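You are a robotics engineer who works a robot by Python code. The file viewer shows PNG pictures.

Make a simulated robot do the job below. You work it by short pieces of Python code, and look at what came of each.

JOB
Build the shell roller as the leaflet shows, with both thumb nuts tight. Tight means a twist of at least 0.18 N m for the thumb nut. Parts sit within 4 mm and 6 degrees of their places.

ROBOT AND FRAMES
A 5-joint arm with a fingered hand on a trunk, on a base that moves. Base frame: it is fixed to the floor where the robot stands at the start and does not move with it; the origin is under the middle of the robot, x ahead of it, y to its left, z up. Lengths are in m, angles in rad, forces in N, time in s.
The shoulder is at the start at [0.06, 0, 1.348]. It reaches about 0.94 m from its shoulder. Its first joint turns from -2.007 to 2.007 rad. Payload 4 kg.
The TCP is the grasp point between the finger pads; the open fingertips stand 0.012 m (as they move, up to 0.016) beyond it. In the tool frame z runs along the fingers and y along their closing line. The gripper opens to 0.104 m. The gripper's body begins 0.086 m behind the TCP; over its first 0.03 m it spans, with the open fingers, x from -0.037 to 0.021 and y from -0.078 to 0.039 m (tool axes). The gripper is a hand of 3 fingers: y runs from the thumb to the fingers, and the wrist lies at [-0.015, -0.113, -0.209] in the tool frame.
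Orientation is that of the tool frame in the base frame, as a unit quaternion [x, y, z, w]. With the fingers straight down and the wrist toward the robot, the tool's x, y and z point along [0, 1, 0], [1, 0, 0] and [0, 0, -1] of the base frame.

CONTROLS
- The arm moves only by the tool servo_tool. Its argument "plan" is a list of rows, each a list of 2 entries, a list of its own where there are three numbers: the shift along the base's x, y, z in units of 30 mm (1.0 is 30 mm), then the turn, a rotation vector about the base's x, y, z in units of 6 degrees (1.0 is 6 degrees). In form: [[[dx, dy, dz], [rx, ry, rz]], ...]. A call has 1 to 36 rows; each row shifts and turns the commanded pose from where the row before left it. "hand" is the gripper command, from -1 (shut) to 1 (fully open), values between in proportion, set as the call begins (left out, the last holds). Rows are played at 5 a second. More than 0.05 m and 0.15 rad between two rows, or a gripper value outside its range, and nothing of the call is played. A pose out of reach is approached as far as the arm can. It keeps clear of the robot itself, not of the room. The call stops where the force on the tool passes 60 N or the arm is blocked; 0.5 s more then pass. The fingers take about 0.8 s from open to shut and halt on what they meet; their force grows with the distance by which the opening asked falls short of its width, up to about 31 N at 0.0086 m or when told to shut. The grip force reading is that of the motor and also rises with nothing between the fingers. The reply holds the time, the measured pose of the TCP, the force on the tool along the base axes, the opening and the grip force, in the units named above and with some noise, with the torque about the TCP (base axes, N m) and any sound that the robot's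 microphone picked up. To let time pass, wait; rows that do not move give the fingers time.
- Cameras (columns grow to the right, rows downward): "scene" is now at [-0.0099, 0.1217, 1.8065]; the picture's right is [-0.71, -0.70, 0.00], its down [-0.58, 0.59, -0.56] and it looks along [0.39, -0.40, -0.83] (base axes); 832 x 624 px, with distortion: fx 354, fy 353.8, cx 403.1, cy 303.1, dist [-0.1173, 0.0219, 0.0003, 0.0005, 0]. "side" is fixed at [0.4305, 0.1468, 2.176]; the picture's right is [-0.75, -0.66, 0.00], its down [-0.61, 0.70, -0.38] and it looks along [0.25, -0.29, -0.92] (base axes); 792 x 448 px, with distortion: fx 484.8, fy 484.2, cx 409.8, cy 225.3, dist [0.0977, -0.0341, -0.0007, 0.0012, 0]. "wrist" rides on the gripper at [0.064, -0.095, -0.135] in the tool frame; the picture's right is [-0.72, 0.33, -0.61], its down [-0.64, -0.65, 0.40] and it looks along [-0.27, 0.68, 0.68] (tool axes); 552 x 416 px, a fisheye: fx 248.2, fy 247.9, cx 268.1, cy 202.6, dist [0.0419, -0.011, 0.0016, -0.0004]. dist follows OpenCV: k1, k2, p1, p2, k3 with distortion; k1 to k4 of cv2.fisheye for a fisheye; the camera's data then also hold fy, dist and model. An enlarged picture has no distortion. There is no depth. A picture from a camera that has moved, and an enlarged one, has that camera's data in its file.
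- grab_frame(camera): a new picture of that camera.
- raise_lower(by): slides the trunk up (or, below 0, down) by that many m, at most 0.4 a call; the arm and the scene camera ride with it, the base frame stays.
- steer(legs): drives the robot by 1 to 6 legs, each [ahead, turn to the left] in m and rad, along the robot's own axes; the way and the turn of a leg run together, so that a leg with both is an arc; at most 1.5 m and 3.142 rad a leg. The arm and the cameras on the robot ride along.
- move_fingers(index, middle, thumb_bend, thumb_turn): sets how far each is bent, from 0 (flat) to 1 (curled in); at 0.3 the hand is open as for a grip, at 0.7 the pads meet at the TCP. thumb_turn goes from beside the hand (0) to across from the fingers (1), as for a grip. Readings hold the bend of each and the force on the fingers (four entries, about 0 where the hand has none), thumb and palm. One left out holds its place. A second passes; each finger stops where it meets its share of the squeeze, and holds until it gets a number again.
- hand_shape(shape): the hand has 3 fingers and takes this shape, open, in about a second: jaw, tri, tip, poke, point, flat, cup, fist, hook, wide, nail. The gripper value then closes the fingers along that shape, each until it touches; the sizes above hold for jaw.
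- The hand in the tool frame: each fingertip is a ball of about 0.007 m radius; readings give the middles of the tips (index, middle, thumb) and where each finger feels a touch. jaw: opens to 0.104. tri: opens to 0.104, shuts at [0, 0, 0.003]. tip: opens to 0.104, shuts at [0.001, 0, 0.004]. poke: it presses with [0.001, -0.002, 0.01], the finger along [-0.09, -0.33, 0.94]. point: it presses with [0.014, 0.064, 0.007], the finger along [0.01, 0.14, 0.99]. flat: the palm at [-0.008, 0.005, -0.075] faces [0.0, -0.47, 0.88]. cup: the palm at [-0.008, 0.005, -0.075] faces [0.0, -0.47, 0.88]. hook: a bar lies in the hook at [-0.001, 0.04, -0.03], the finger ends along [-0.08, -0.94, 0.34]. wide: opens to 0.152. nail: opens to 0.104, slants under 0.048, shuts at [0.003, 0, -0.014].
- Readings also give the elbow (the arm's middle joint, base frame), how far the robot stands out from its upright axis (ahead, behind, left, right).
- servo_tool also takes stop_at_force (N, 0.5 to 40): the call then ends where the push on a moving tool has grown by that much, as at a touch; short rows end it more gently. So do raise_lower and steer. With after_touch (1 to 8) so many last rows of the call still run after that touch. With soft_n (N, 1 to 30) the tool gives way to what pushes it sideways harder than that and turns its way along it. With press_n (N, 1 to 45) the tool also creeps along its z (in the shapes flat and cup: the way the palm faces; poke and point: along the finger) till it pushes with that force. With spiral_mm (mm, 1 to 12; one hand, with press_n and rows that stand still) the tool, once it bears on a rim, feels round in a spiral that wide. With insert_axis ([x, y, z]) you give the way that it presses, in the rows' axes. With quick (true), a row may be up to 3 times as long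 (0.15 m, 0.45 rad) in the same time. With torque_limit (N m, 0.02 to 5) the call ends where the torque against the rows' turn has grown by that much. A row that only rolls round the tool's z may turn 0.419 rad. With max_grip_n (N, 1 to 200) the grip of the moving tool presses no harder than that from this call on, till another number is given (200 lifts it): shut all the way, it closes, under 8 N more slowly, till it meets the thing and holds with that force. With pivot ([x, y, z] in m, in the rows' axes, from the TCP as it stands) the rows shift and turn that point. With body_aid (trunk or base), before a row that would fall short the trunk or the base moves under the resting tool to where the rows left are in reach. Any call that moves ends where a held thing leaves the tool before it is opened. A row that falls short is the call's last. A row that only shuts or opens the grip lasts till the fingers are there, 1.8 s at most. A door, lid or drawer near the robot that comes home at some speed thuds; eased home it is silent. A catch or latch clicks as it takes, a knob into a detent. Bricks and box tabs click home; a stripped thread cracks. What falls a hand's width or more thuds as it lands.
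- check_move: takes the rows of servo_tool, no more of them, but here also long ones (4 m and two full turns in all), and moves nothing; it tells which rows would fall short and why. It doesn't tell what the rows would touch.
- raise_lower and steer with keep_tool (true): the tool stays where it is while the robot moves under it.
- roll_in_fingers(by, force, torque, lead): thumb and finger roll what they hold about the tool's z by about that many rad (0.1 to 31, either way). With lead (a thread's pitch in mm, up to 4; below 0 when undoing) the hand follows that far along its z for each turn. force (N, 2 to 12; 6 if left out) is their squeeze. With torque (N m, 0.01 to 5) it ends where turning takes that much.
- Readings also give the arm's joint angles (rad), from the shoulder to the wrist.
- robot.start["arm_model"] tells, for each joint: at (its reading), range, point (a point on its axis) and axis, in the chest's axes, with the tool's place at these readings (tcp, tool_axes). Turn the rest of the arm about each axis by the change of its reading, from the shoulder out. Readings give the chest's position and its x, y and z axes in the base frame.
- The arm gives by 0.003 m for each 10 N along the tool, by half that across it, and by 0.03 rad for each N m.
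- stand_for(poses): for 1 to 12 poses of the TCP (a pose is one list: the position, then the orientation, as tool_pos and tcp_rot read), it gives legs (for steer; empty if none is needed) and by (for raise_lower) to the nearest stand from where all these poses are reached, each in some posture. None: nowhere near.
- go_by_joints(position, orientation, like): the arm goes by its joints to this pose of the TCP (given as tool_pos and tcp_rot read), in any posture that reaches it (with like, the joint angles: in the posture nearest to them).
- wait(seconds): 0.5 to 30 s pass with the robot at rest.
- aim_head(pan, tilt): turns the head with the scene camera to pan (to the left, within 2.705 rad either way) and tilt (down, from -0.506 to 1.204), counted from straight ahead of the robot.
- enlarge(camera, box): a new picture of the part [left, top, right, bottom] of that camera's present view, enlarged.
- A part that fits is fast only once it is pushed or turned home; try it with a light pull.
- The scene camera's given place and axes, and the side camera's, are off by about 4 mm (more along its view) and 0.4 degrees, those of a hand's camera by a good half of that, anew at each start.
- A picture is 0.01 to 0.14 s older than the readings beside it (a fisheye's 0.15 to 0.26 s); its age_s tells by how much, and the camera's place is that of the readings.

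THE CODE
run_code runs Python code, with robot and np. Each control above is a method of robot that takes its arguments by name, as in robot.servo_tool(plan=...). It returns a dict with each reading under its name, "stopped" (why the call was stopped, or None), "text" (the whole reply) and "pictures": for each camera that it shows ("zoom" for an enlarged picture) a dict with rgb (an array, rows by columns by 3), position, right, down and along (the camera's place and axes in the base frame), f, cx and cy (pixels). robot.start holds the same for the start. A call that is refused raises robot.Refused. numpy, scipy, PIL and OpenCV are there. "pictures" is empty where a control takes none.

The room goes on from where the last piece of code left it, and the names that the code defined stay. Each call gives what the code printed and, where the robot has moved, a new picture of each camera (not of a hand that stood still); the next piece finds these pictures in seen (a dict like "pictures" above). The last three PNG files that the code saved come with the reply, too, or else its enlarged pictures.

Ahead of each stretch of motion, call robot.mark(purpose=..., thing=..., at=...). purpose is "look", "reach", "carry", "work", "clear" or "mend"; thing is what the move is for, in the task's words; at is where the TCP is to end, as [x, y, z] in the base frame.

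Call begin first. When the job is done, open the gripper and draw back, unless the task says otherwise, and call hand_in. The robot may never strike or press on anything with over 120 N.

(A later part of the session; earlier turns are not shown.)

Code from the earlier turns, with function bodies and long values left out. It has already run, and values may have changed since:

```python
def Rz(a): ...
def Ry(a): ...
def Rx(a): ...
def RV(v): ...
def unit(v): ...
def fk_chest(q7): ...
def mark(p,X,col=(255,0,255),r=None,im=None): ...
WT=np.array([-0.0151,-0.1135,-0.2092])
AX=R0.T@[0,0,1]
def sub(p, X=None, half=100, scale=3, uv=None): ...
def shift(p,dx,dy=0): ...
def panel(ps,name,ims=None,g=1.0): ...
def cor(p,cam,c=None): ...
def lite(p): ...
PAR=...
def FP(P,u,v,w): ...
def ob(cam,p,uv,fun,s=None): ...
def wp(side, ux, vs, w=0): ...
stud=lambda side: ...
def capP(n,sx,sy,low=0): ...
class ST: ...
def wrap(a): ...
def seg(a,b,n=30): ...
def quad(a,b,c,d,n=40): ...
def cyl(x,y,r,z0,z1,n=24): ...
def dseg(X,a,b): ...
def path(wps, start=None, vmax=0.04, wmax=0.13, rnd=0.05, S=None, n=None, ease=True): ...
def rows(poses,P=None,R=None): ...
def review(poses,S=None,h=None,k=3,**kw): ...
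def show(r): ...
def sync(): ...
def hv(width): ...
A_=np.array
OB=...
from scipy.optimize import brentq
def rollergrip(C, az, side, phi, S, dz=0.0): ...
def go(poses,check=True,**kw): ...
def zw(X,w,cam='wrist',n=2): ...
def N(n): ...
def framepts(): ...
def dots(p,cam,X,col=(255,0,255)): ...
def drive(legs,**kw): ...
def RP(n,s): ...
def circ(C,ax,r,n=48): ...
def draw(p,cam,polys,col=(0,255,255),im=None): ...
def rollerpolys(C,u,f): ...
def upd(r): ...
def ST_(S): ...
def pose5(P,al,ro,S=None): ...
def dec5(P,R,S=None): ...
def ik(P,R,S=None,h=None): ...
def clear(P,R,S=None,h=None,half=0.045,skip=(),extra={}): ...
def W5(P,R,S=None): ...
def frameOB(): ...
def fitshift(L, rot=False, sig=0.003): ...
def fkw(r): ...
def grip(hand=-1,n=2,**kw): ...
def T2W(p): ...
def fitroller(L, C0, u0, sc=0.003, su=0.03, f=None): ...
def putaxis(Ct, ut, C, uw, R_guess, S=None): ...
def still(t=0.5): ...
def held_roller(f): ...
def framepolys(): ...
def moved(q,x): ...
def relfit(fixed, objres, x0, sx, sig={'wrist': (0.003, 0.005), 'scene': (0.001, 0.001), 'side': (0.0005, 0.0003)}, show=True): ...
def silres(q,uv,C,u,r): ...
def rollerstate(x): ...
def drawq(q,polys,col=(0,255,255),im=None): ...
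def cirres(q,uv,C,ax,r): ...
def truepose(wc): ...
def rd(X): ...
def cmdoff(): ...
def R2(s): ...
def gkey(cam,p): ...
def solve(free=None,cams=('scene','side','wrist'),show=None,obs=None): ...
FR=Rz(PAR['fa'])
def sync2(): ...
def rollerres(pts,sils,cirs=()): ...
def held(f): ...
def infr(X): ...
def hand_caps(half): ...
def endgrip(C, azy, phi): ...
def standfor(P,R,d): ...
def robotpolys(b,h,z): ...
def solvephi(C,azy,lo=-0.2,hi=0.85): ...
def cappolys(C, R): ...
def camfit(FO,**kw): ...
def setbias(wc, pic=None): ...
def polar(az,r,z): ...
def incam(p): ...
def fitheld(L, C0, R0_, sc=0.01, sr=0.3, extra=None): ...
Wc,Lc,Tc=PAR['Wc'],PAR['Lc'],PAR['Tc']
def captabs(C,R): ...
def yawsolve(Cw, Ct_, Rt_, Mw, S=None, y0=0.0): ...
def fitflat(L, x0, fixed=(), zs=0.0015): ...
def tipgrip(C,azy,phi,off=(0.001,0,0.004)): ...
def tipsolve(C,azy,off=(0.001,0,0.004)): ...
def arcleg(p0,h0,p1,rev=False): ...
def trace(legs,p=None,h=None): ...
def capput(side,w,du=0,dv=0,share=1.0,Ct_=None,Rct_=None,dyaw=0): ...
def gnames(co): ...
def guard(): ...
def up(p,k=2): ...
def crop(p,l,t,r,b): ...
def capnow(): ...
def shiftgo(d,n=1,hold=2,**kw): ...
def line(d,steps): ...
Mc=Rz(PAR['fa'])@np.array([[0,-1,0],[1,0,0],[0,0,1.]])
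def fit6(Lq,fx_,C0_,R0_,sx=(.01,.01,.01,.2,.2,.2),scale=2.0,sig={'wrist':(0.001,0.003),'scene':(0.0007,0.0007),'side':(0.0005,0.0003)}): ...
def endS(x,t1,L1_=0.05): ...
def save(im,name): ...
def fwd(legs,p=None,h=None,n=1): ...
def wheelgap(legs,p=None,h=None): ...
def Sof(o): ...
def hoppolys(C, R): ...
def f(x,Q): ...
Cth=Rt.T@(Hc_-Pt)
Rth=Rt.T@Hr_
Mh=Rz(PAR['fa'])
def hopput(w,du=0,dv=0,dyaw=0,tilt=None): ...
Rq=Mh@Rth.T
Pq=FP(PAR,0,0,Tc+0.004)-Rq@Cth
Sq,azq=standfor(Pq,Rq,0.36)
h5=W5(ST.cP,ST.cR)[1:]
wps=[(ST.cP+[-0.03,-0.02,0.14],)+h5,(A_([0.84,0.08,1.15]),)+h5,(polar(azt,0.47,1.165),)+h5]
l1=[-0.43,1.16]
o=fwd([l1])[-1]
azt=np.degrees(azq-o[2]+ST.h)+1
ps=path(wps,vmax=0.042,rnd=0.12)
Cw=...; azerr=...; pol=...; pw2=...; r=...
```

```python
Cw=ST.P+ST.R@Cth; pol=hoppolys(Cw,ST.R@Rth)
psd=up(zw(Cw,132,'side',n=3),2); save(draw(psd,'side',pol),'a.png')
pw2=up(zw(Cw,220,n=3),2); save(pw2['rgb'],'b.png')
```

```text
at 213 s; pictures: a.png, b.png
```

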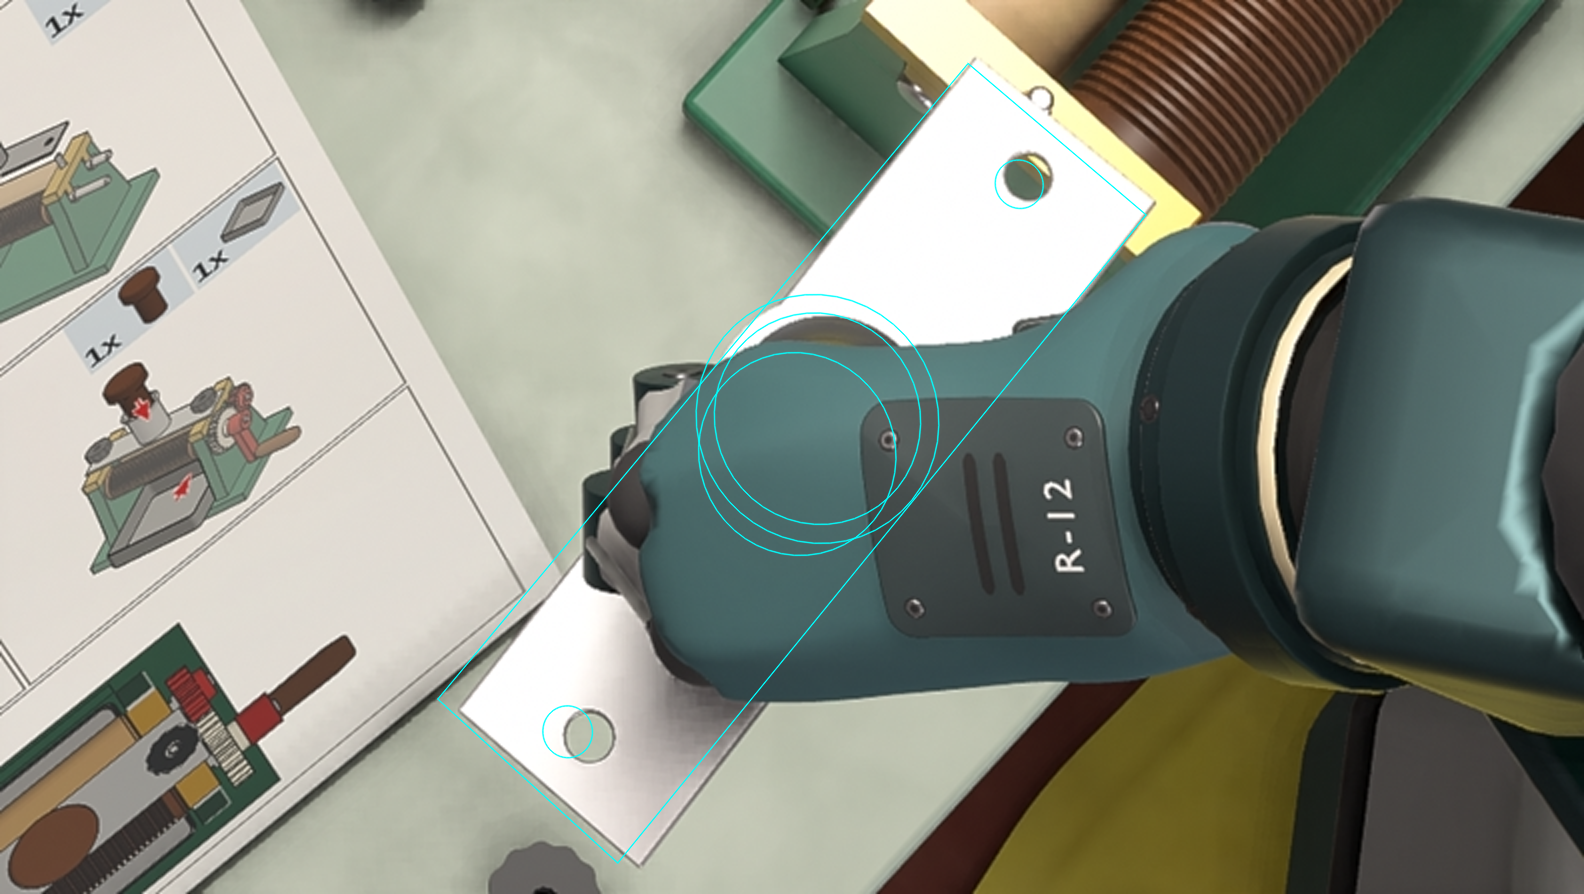

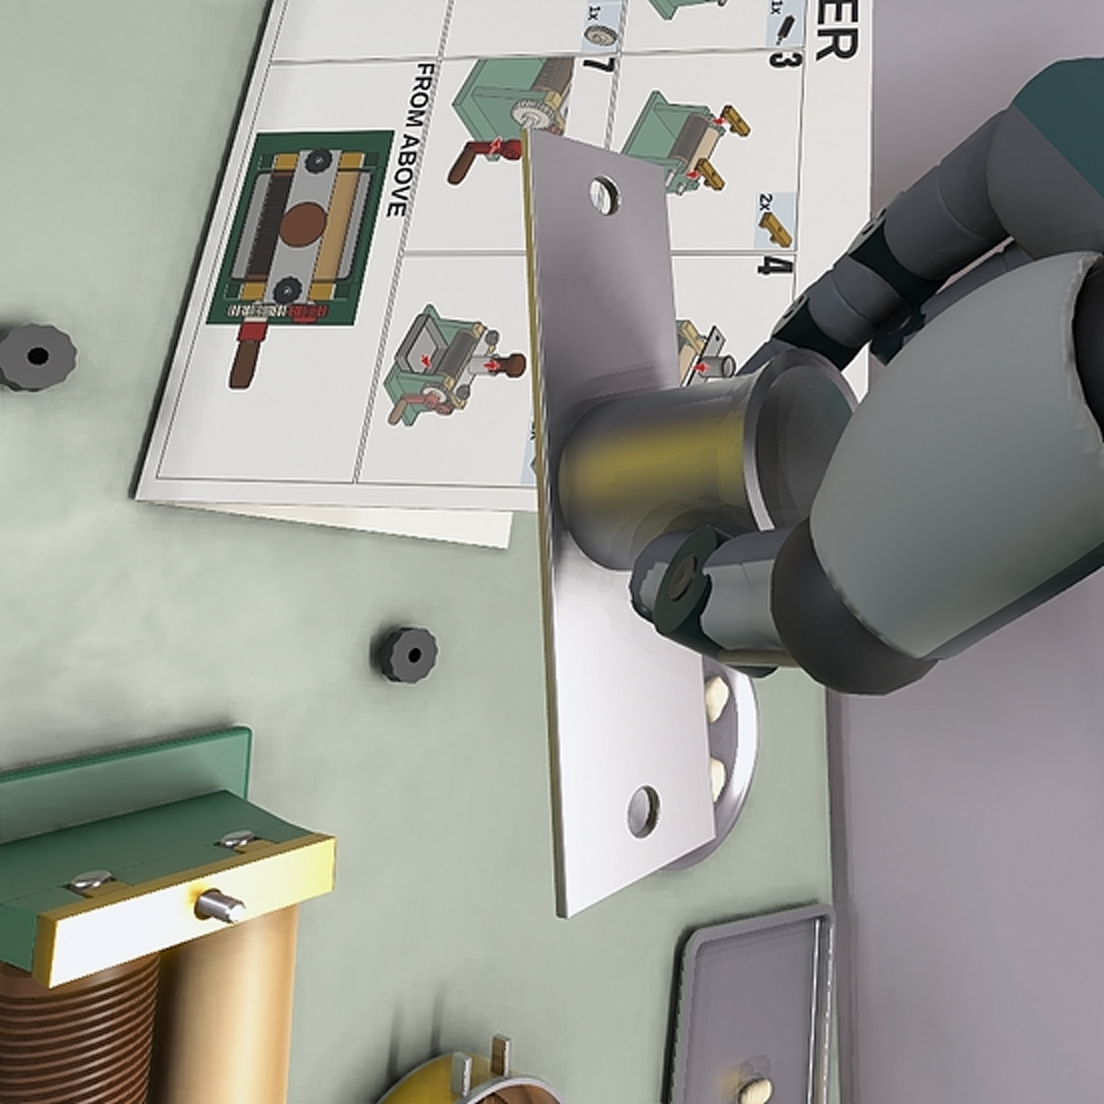

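```python
hl,hw=0.0715,0.02
Lq=[('side',psd,(1028,177),(0,-0.061,0)),('side',psd,(590,736),(0,0.061,0)),('side',psd,(975,58),(hw,-hl,0)),('side',psd,(1154,203),(-hw,-hl,0)),('side',psd,(460,711),(hw,hl,0)),('side',psd,(639,864),(-hw,hl,0)),
('wrist',pw2,(604,195),(0,0.061,0)),('wrist',pw2,(644,812),(0,-0.061,0)),('wrist',pw2,(528,128),(-hw,hl,0)),('wrist',pw2,(663,169),(hw,hl,0)),('wrist',pw2,(567,918),(-hw,-hl,0)),('wrist',pw2,(715,838),(hw,-hl,0))]
fx_=[('wrist',pw2,(414,656),N('nut1')),('wrist',pw2,(38,356),N('nut2')),('wrist',pw2,(238,910),stud(1)(PAR))]
Cf,Rf,Q=fit6(Lq,fx_,Cw,ST.R@Rth)
Cth=ST.R.T@(Cf-ST.P); Rth=ST.R.T@Rf; print(Cth,Rth, Rf)
Rq=Mh@Rth.T; Pq=FP(PAR,0,0,Tc+0.004)-Rq@Cth; Sq,azq=standfor(Pq,Rq,0.36); print(Pq,Sq,np.degrees(azq))
s=brentq(azerr,-0.4,0.1); print(s,wheelgap([[s,0]]))
```

```text
fixed res [ 1. -2.  0.  0. -2.  1.]
obj res [-0. -0. -1.  0. -1. -0.  1.  0. -1. -2.  1.  1. -0.  0. -0.  0.  0. -0. -0. -0. -0.  0.  0. -1.]
x [ -1.7  -2.2  -0.7 -21.6  27.3  22.2] sd [ 0.5  0.5  0.9  8.3 26.   4.2]
wrist cam [-1.3  0.1 -0.3  0.3  2.1 -0. ] scene [ 0. -0.  0.  0.  0. -0.]
[ 0.009  -0.0028  0.0316] [[-0.7021  0.6424 -0.3072]
 [ 0.6666  0.7447  0.0338]
 [ 0.2505 -0.181  -0.9511]] [[ 0.9996 -0.0159  0.0227]
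 [ 0.0153  0.9995  0.0289]
 [-0.0231 -0.0285  0.9993]]
[ 0.4643 -0.1799  0.9787] [ 0.0178 -0.3824] 24.709390745993932
-0.16368722833625643 (array([0.054]), array([0.054]))
at 213 s; pictures: none, as the robot has not moved
```

```python
r=drive([[float(s-0.003),0.0]]); sync2()
Pa,Ra,ta=hopput(0.030+0.004+0.010); print(np.degrees(ta),Pa)
if abs(ta)<0.05:
    g5=W5(Pa,Ra)[1:]
    ps=path([(Pa+[0,0,0.05],)+g5,(Pa,)+g5],vmax=0.035); review(ps)
    r=go(ps+[ps[-1]]*2); still(); print(ST.r['touch'])
    Cw=ST.P+ST.R@Cth; pol=hoppolys(Cw,ST.R@Rth)+[circ(stud(1)(PAR),[0,0,1],0.0025),circ(stud(-1)(PAR),[0,0,1],0.0025)]+cappolys(FP(PAR,0,PAR['Ys'],Tc),Mc)[:1]+cappolys(FP(PAR,0,-PAR['Ys'],Tc),Mc)[:1]; print(infr(Cw))
    psd=up(zw(Cw,132,'side',n=3),2); save(draw(psd,'side',pol),'a.png')
    pw2=up(zw(Cw-[0,0,0.005],220,n=3),2); save(draw(pw2,'wrist',pol),'b.png'); save(pw2['rgb'],'c.png')
```

```text
t 215.2 stop None P [ 0.4541 -0.1723  1.1699] dP mm [0. 0. 0.] dR deg [0. 0. 0.] F [0.1, 0.2, -2.1] T [0.02, -0.01, -0.02] w 0.0299 gf 14.7 ff [13.3, 0.0, 0.0, 0.1, 13.3, 0.1]
{'touch': [[0.0005, 0.0171, 0.0034], None, [0.0, -0.0195, 0.0029]], 'stops so far': 1}
base [ 0.014  -0.4455  1.563 ] chest [ 0.0119 -0.4458  1.3503] head 89.50 deg S [ 0.0124 -0.3858  1.3484] q [ 1.105  0.344  0.     2.248  0.    -0.154 -0.499]
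0.06574550592778915 [ 0.4643 -0.1799  1.0068]
8 rows; clear [(0.046, 'frame', 'f1t', 7), (0.13, 'leaflet', 'f1', 7), (0.176, 'table', 'thumb', 7)]
 q min [ 1.11  0.37  2.16 -0.58 -0.5   0.37] max [ 1.13  0.82  2.25 -0.18 -0.47  0.39]
t 218.0 stop None P [ 0.465  -0.1772  1.0088] dP mm [0.7 2.7 2. ] dR deg [0.17 0.08 0.14] F [-0.4, 0.1, -0.6] T [0.01, 0.0, -0.01] w 0.0293 gf 15.2 ff [13.8, 0.0, 0.1, 0.0, 13.7, 0.1]
{'mean force': [0.1, 0.01, -1.86], 'touch': [[0.0016, 0.016, 0.0041], None, [-0.0002, -0.0198, 0.0032]], "joints allow a turn about the tool's z of": [0.0, 0.0], 'stops so far': 1}
[[0.0007, 0.0164, 0.0048], None, [0.0008, -0.02, 0.0026]]
[0.0005 0.0029 0.0461]
at 218 s; pictures: scene, wrist, side, a.png, b.png, c.png
```

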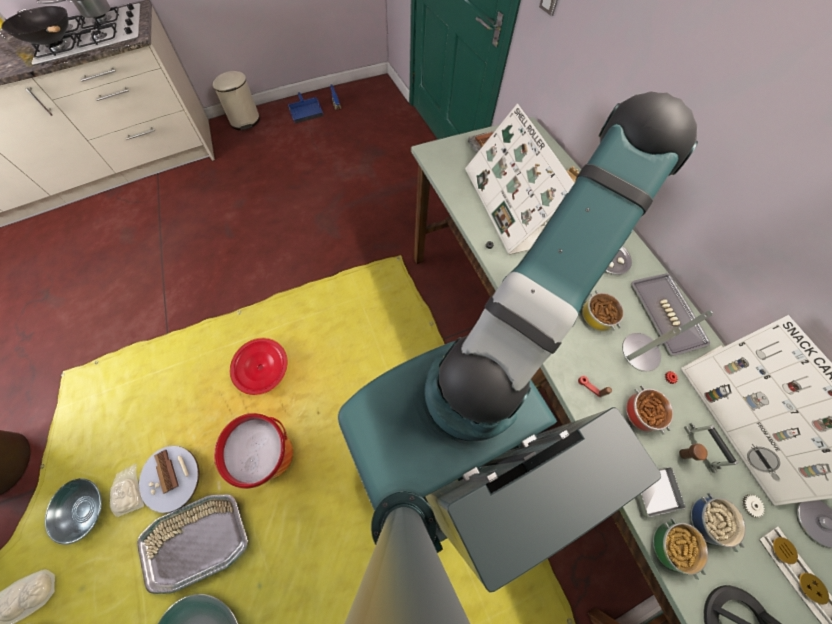

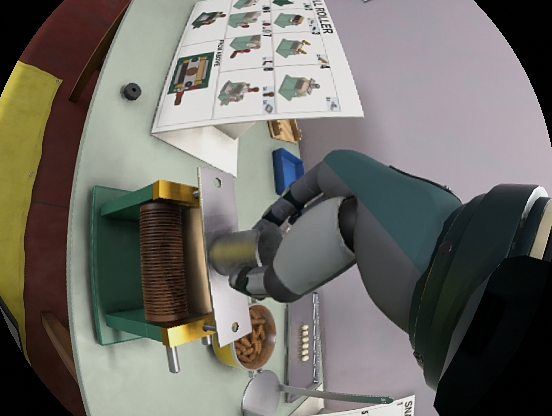

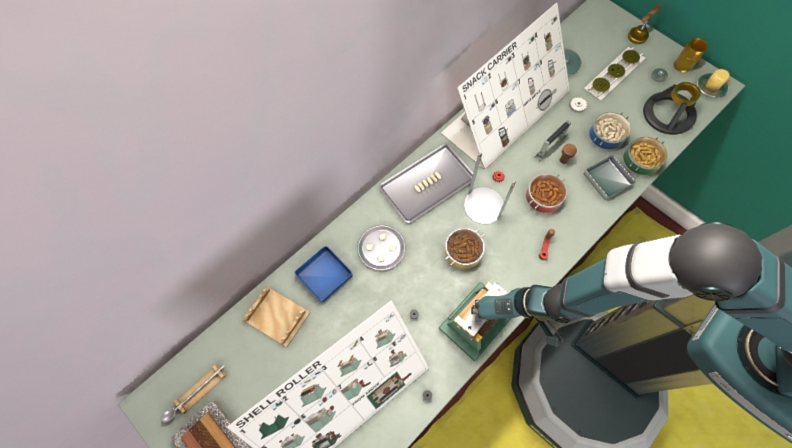

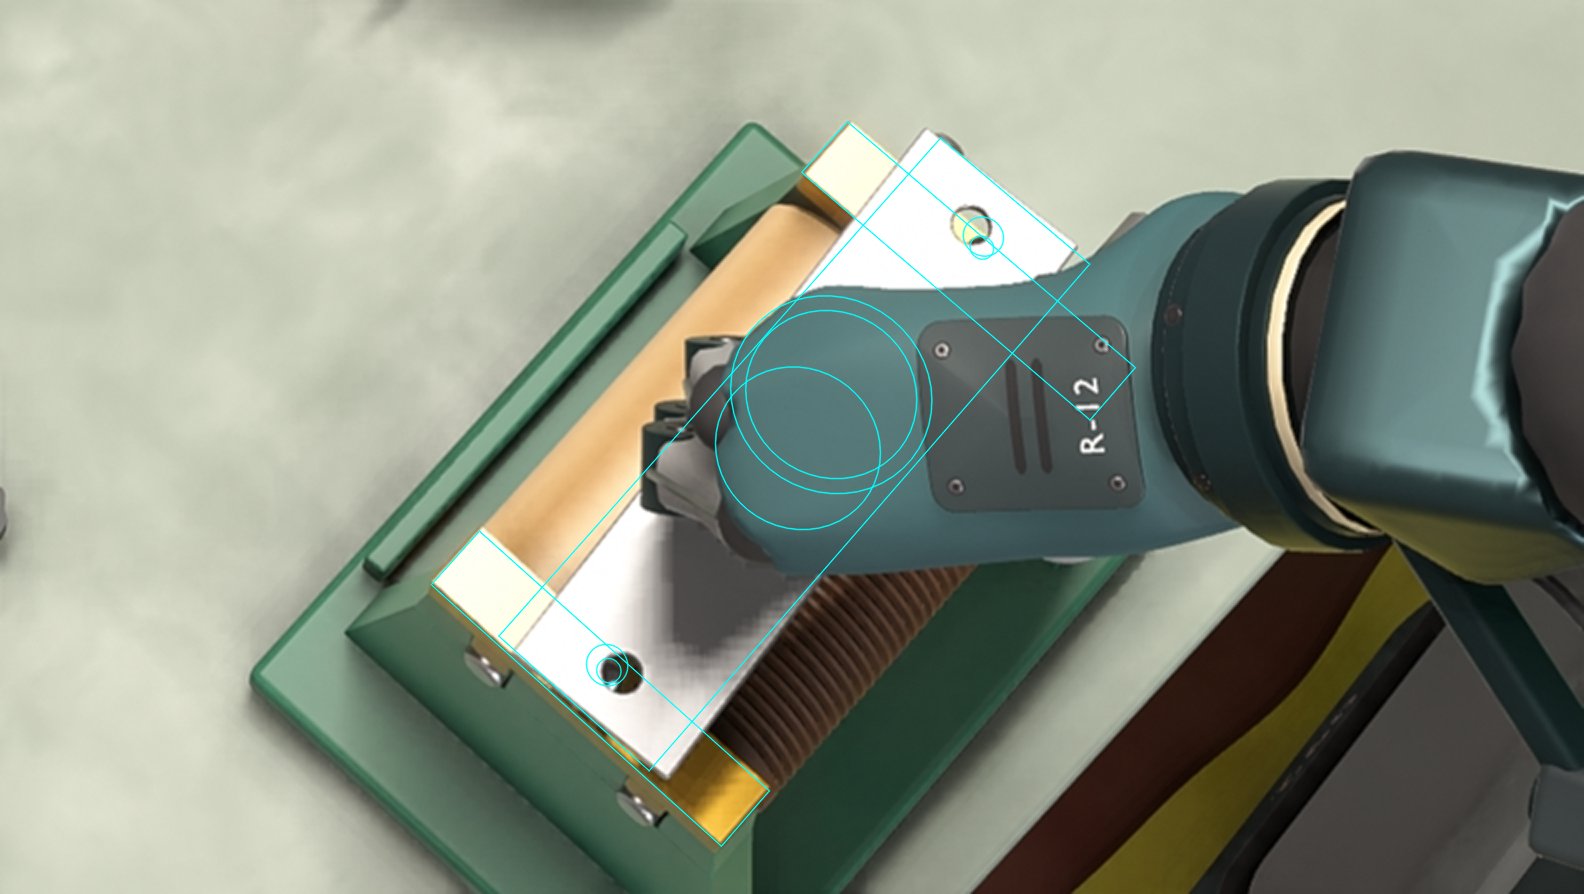

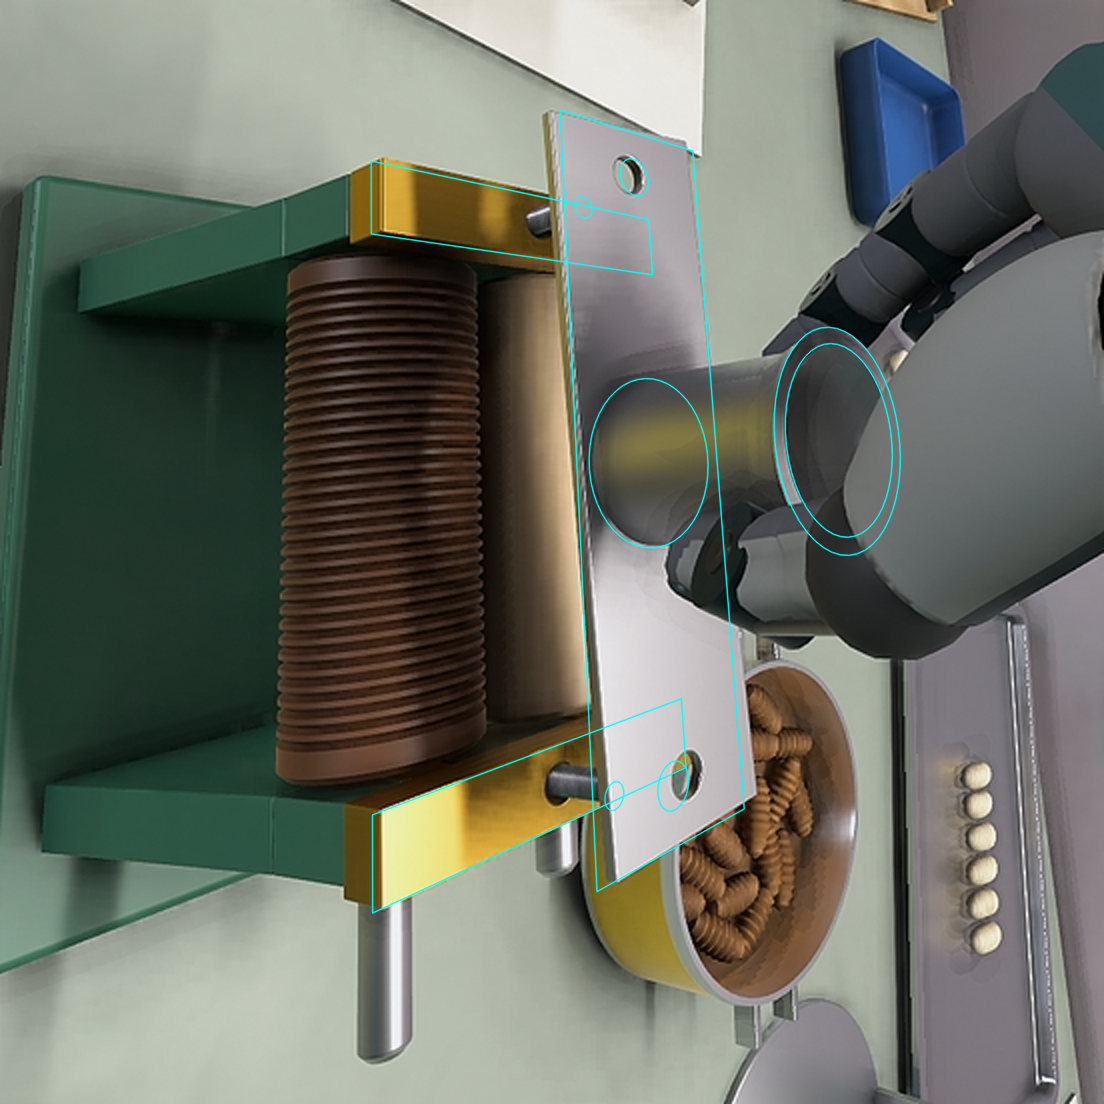

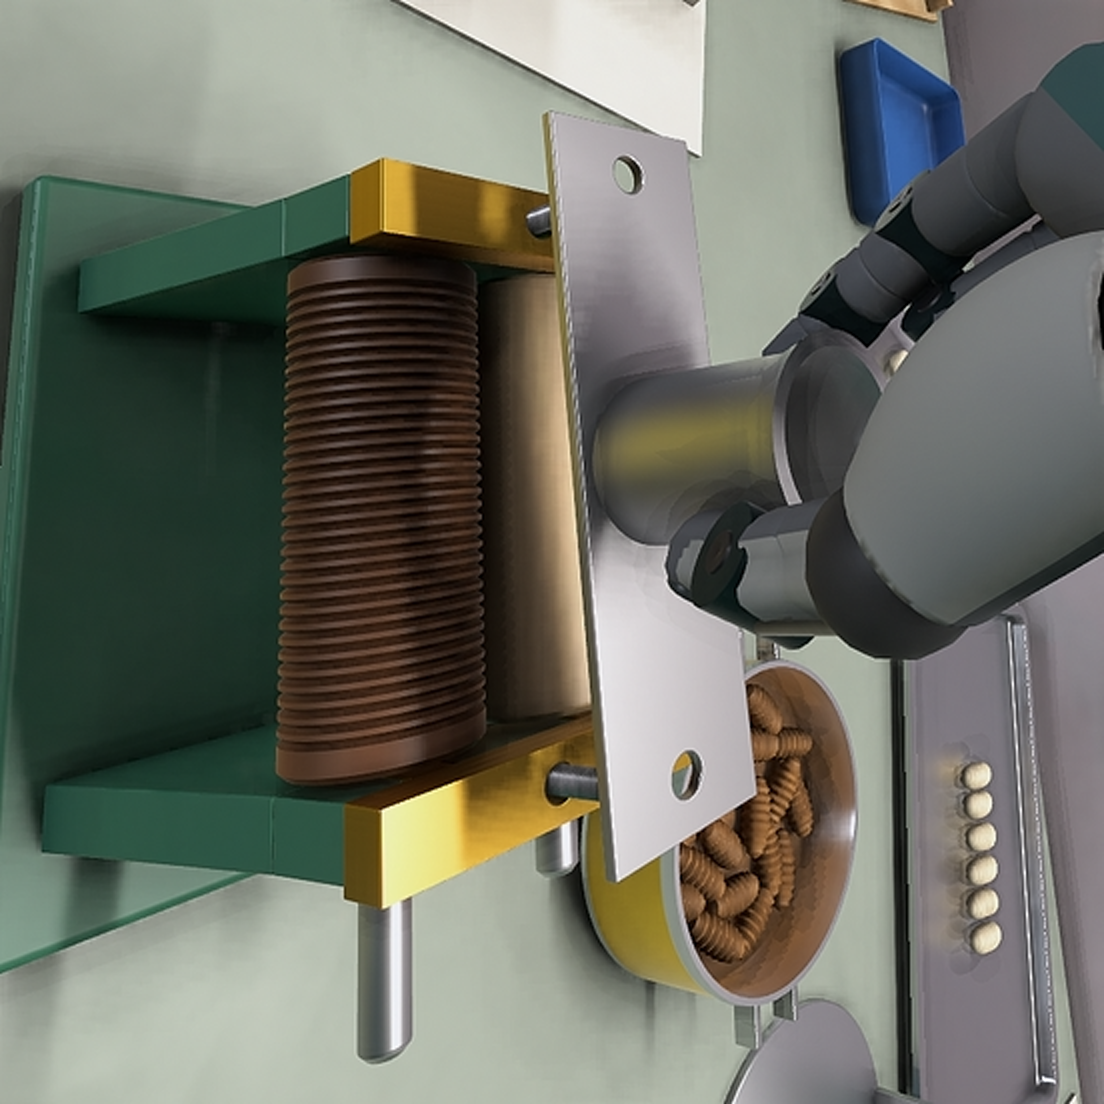

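```python
Lq=[('side',psd,(971,225),(0,-0.061,0)),('side',psd,(622,673),(0,0.061,0)),('side',psd,(927,127),(hw,-hl,0)),('side',psd,(1077,247),(-hw,-hl,0)),('side',psd,(514,650),(hw,hl,0)),('side',psd,(667,777),(-hw,hl,0)),
('wrist',pw2,(629,175),(0,0.061,0)),('wrist',pw2,(687,775),(0,-0.061,0)),('wrist',pw2,(550,112),(-hw,hl,0)),('wrist',pw2,(685,141),(hw,hl,0)),('wrist',pw2,(617,879),(-hw,-hl,0)),('wrist',pw2,(756,793),(hw,-hl,0))]
capL=FP(PAR,0.0003,PAR['Ys']-0.0003,Tc); capR=FP(PAR,-0.0002,-PAR['Ys']-0.0006,Tc)
fx_=[('wrist',pw2,(384,158),capL+Mc@[Wc,Lc,0]),('wrist',pw2,(383,231),capL+Mc@[-Wc,Lc,0]),('wrist',pw2,(381,810),capR+Mc@[Wc,Lc,0]),('wrist',pw2,(383,906),capR+Mc@[-Wc,Lc,0]),('wrist',pw2,(559,782),capR),('wrist',pw2,(537,222),capL),
('side',psd,(849,122),capR+Mc@[-Wc,-Lc,0]),('side',psd,(803,173),capR+Mc@[Wc,-Lc,0]),('side',psd,(480,530),capL+Mc@[-Wc,-Lc,0]),('side',psd,(433,583),capL+Mc@[Wc,-Lc,0]),('side',psd,(721,845),capL+Mc@[Wc,Lc,0])]
Cf,Rf,Q=fit6(Lq,fx_,Cw,ST.R@Rth,sig={'wrist':(0.002,0.004),'scene':(0.0007,0.0007),'side':(0.0005,0.0003)})
print(infr(Cf),infr(Cf+Rf@[0,0.061,0]),infr(Cf-Rf@[0,0.061,0])); print(FR.T@Rf)
Cth0,Rth0=Cth,Rth; Cth=ST.R.T@(Cf-ST.P); Rth=ST.R.T@Rf; print(Cth,Rth); print(np.degrees(Rotation.from_matrix(Rth@Rth0.T).as_rotvec()) if 'Rotation' in globals() else '')
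print(np.degrees(hopput(0.036)[2]),ST.r['fingertips'])
```

```text
fixed res [-2.  0. -1. -1.  1. -1. -1.  0.  1.  0.  2.  1.  1. -1.  1. -1. -1. -0. -2.  0.  0. -0.]
obj res [ 0.  0. -0.  0. -2.  1.  1.  0. -1.  0.  1.  0. -0.  0.  0. -0.  0.  0.  1.  1. -0.  1.  1. -1.]
x [  0.1  -0.9  -1.2   4.9 -15.4  53.9] sd [ 0.4  0.3  0.6  8.  26.6  4.6]
wrist cam [-1.7 -0.8 -0.5 -1.3  0.1 -0. ] scene [ 0.  0.  0. -0. -0.  0.]
[0.0006 0.0021 0.0449] [-0.0028  0.063   0.0454] [ 0.0041 -0.0588  0.0443]
[[ 0.9983 -0.0565 -0.0129]
 [ 0.0564  0.9984 -0.0097]
 [ 0.0134  0.009   0.9999]]
[ 0.0086 -0.0033  0.0329] [[-0.6711  0.6778 -0.3004]
 [ 0.7062  0.7078  0.0196]
 [ 0.2259 -0.1989 -0.9536]]

2.4698670079344685 [[0.0009, 0.02, 0.0042], [-0.0091, -0.0018, -0.0592], [-0.0002, -0.0245, 0.0028]]
at 218 s; pictures: none, as the robot has not moved
```

```python
def relgo(Pd,Rd,n=2,hold=2,gain=1.0,**kw):
    # move the measured pose to (Pd,Rd) by shifting the command by the same amount
    m5=W5(ST.P,ST.R); d5=W5(Pd,Rd); c5=W5(ST.cP,ST.cR); ps=[]
    for i in range(1,n+1):
        f=i/n; X=ST.cP+(Pd-ST.P)*f*gain; ps.append((X,pose5(X,c5[1]+(d5[1]-m5[1])*f,c5[2]+(d5[2]-m5[2])*f)))
    return go(ps+[ps[-1]]*hold,**kw)
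Pa,Ra,ta=hopput(0.0385,dyaw=-0.003); r=relgo(Pa,Ra,2,2)
def hoplook():
    global Cw,psd,pw2,pol
    Cw=ST.P+ST.R@Cth; Rw=ST.R@Rth; pol=hoppolys(Cw,Rw)[:3]+[circ(stud(1)(PAR),[0,0,1],0.0025),circ(stud(-1)(PAR),[0,0,1],0.0025)]; print(infr(Cw+Rw@[0,0.061,0]),infr(Cw-Rw@[0,0.061,0]))
    psd=up(crop(zw(Cw,132,'side',n=3),220,30,580,420),4); save(draw(psd,'side',pol),'a.png')
    pw2=up(zw(Cw-[0,0,0.005],220,n=3),2); save(draw(pw2,'wrist',pol),'b.png'); save(psd['rgb'],'c.png')
hoplook()
```

```text
t 219.4 stop None P [ 0.4653 -0.1832  1.0005] dP mm [ 0.5 -0.1  0. ] dR deg [ 0.26 -0.02 -0.17] F [-0.3, 0.9, -1.1] T [-0.03, 0.0, -0.03] w 0.0297 gf 15.2 ff [14.3, 0.0, 0.0, 0.0, 14.4, 0.1]
{'mean force': [-0.2, -0.28, -1.64], 'touch': [[0.0013, 0.0168, 0.0036], None, [0.0005, -0.0194, 0.0035]], "joints allow a turn about the tool's z of": [0.0, 0.0], 'stops so far': 1}
[0.0006 0.0582 0.0391] [-0.0005 -0.0637  0.0337]
at 219 s; pictures: scene, wrist, side, a.png, b.png, c.png
```

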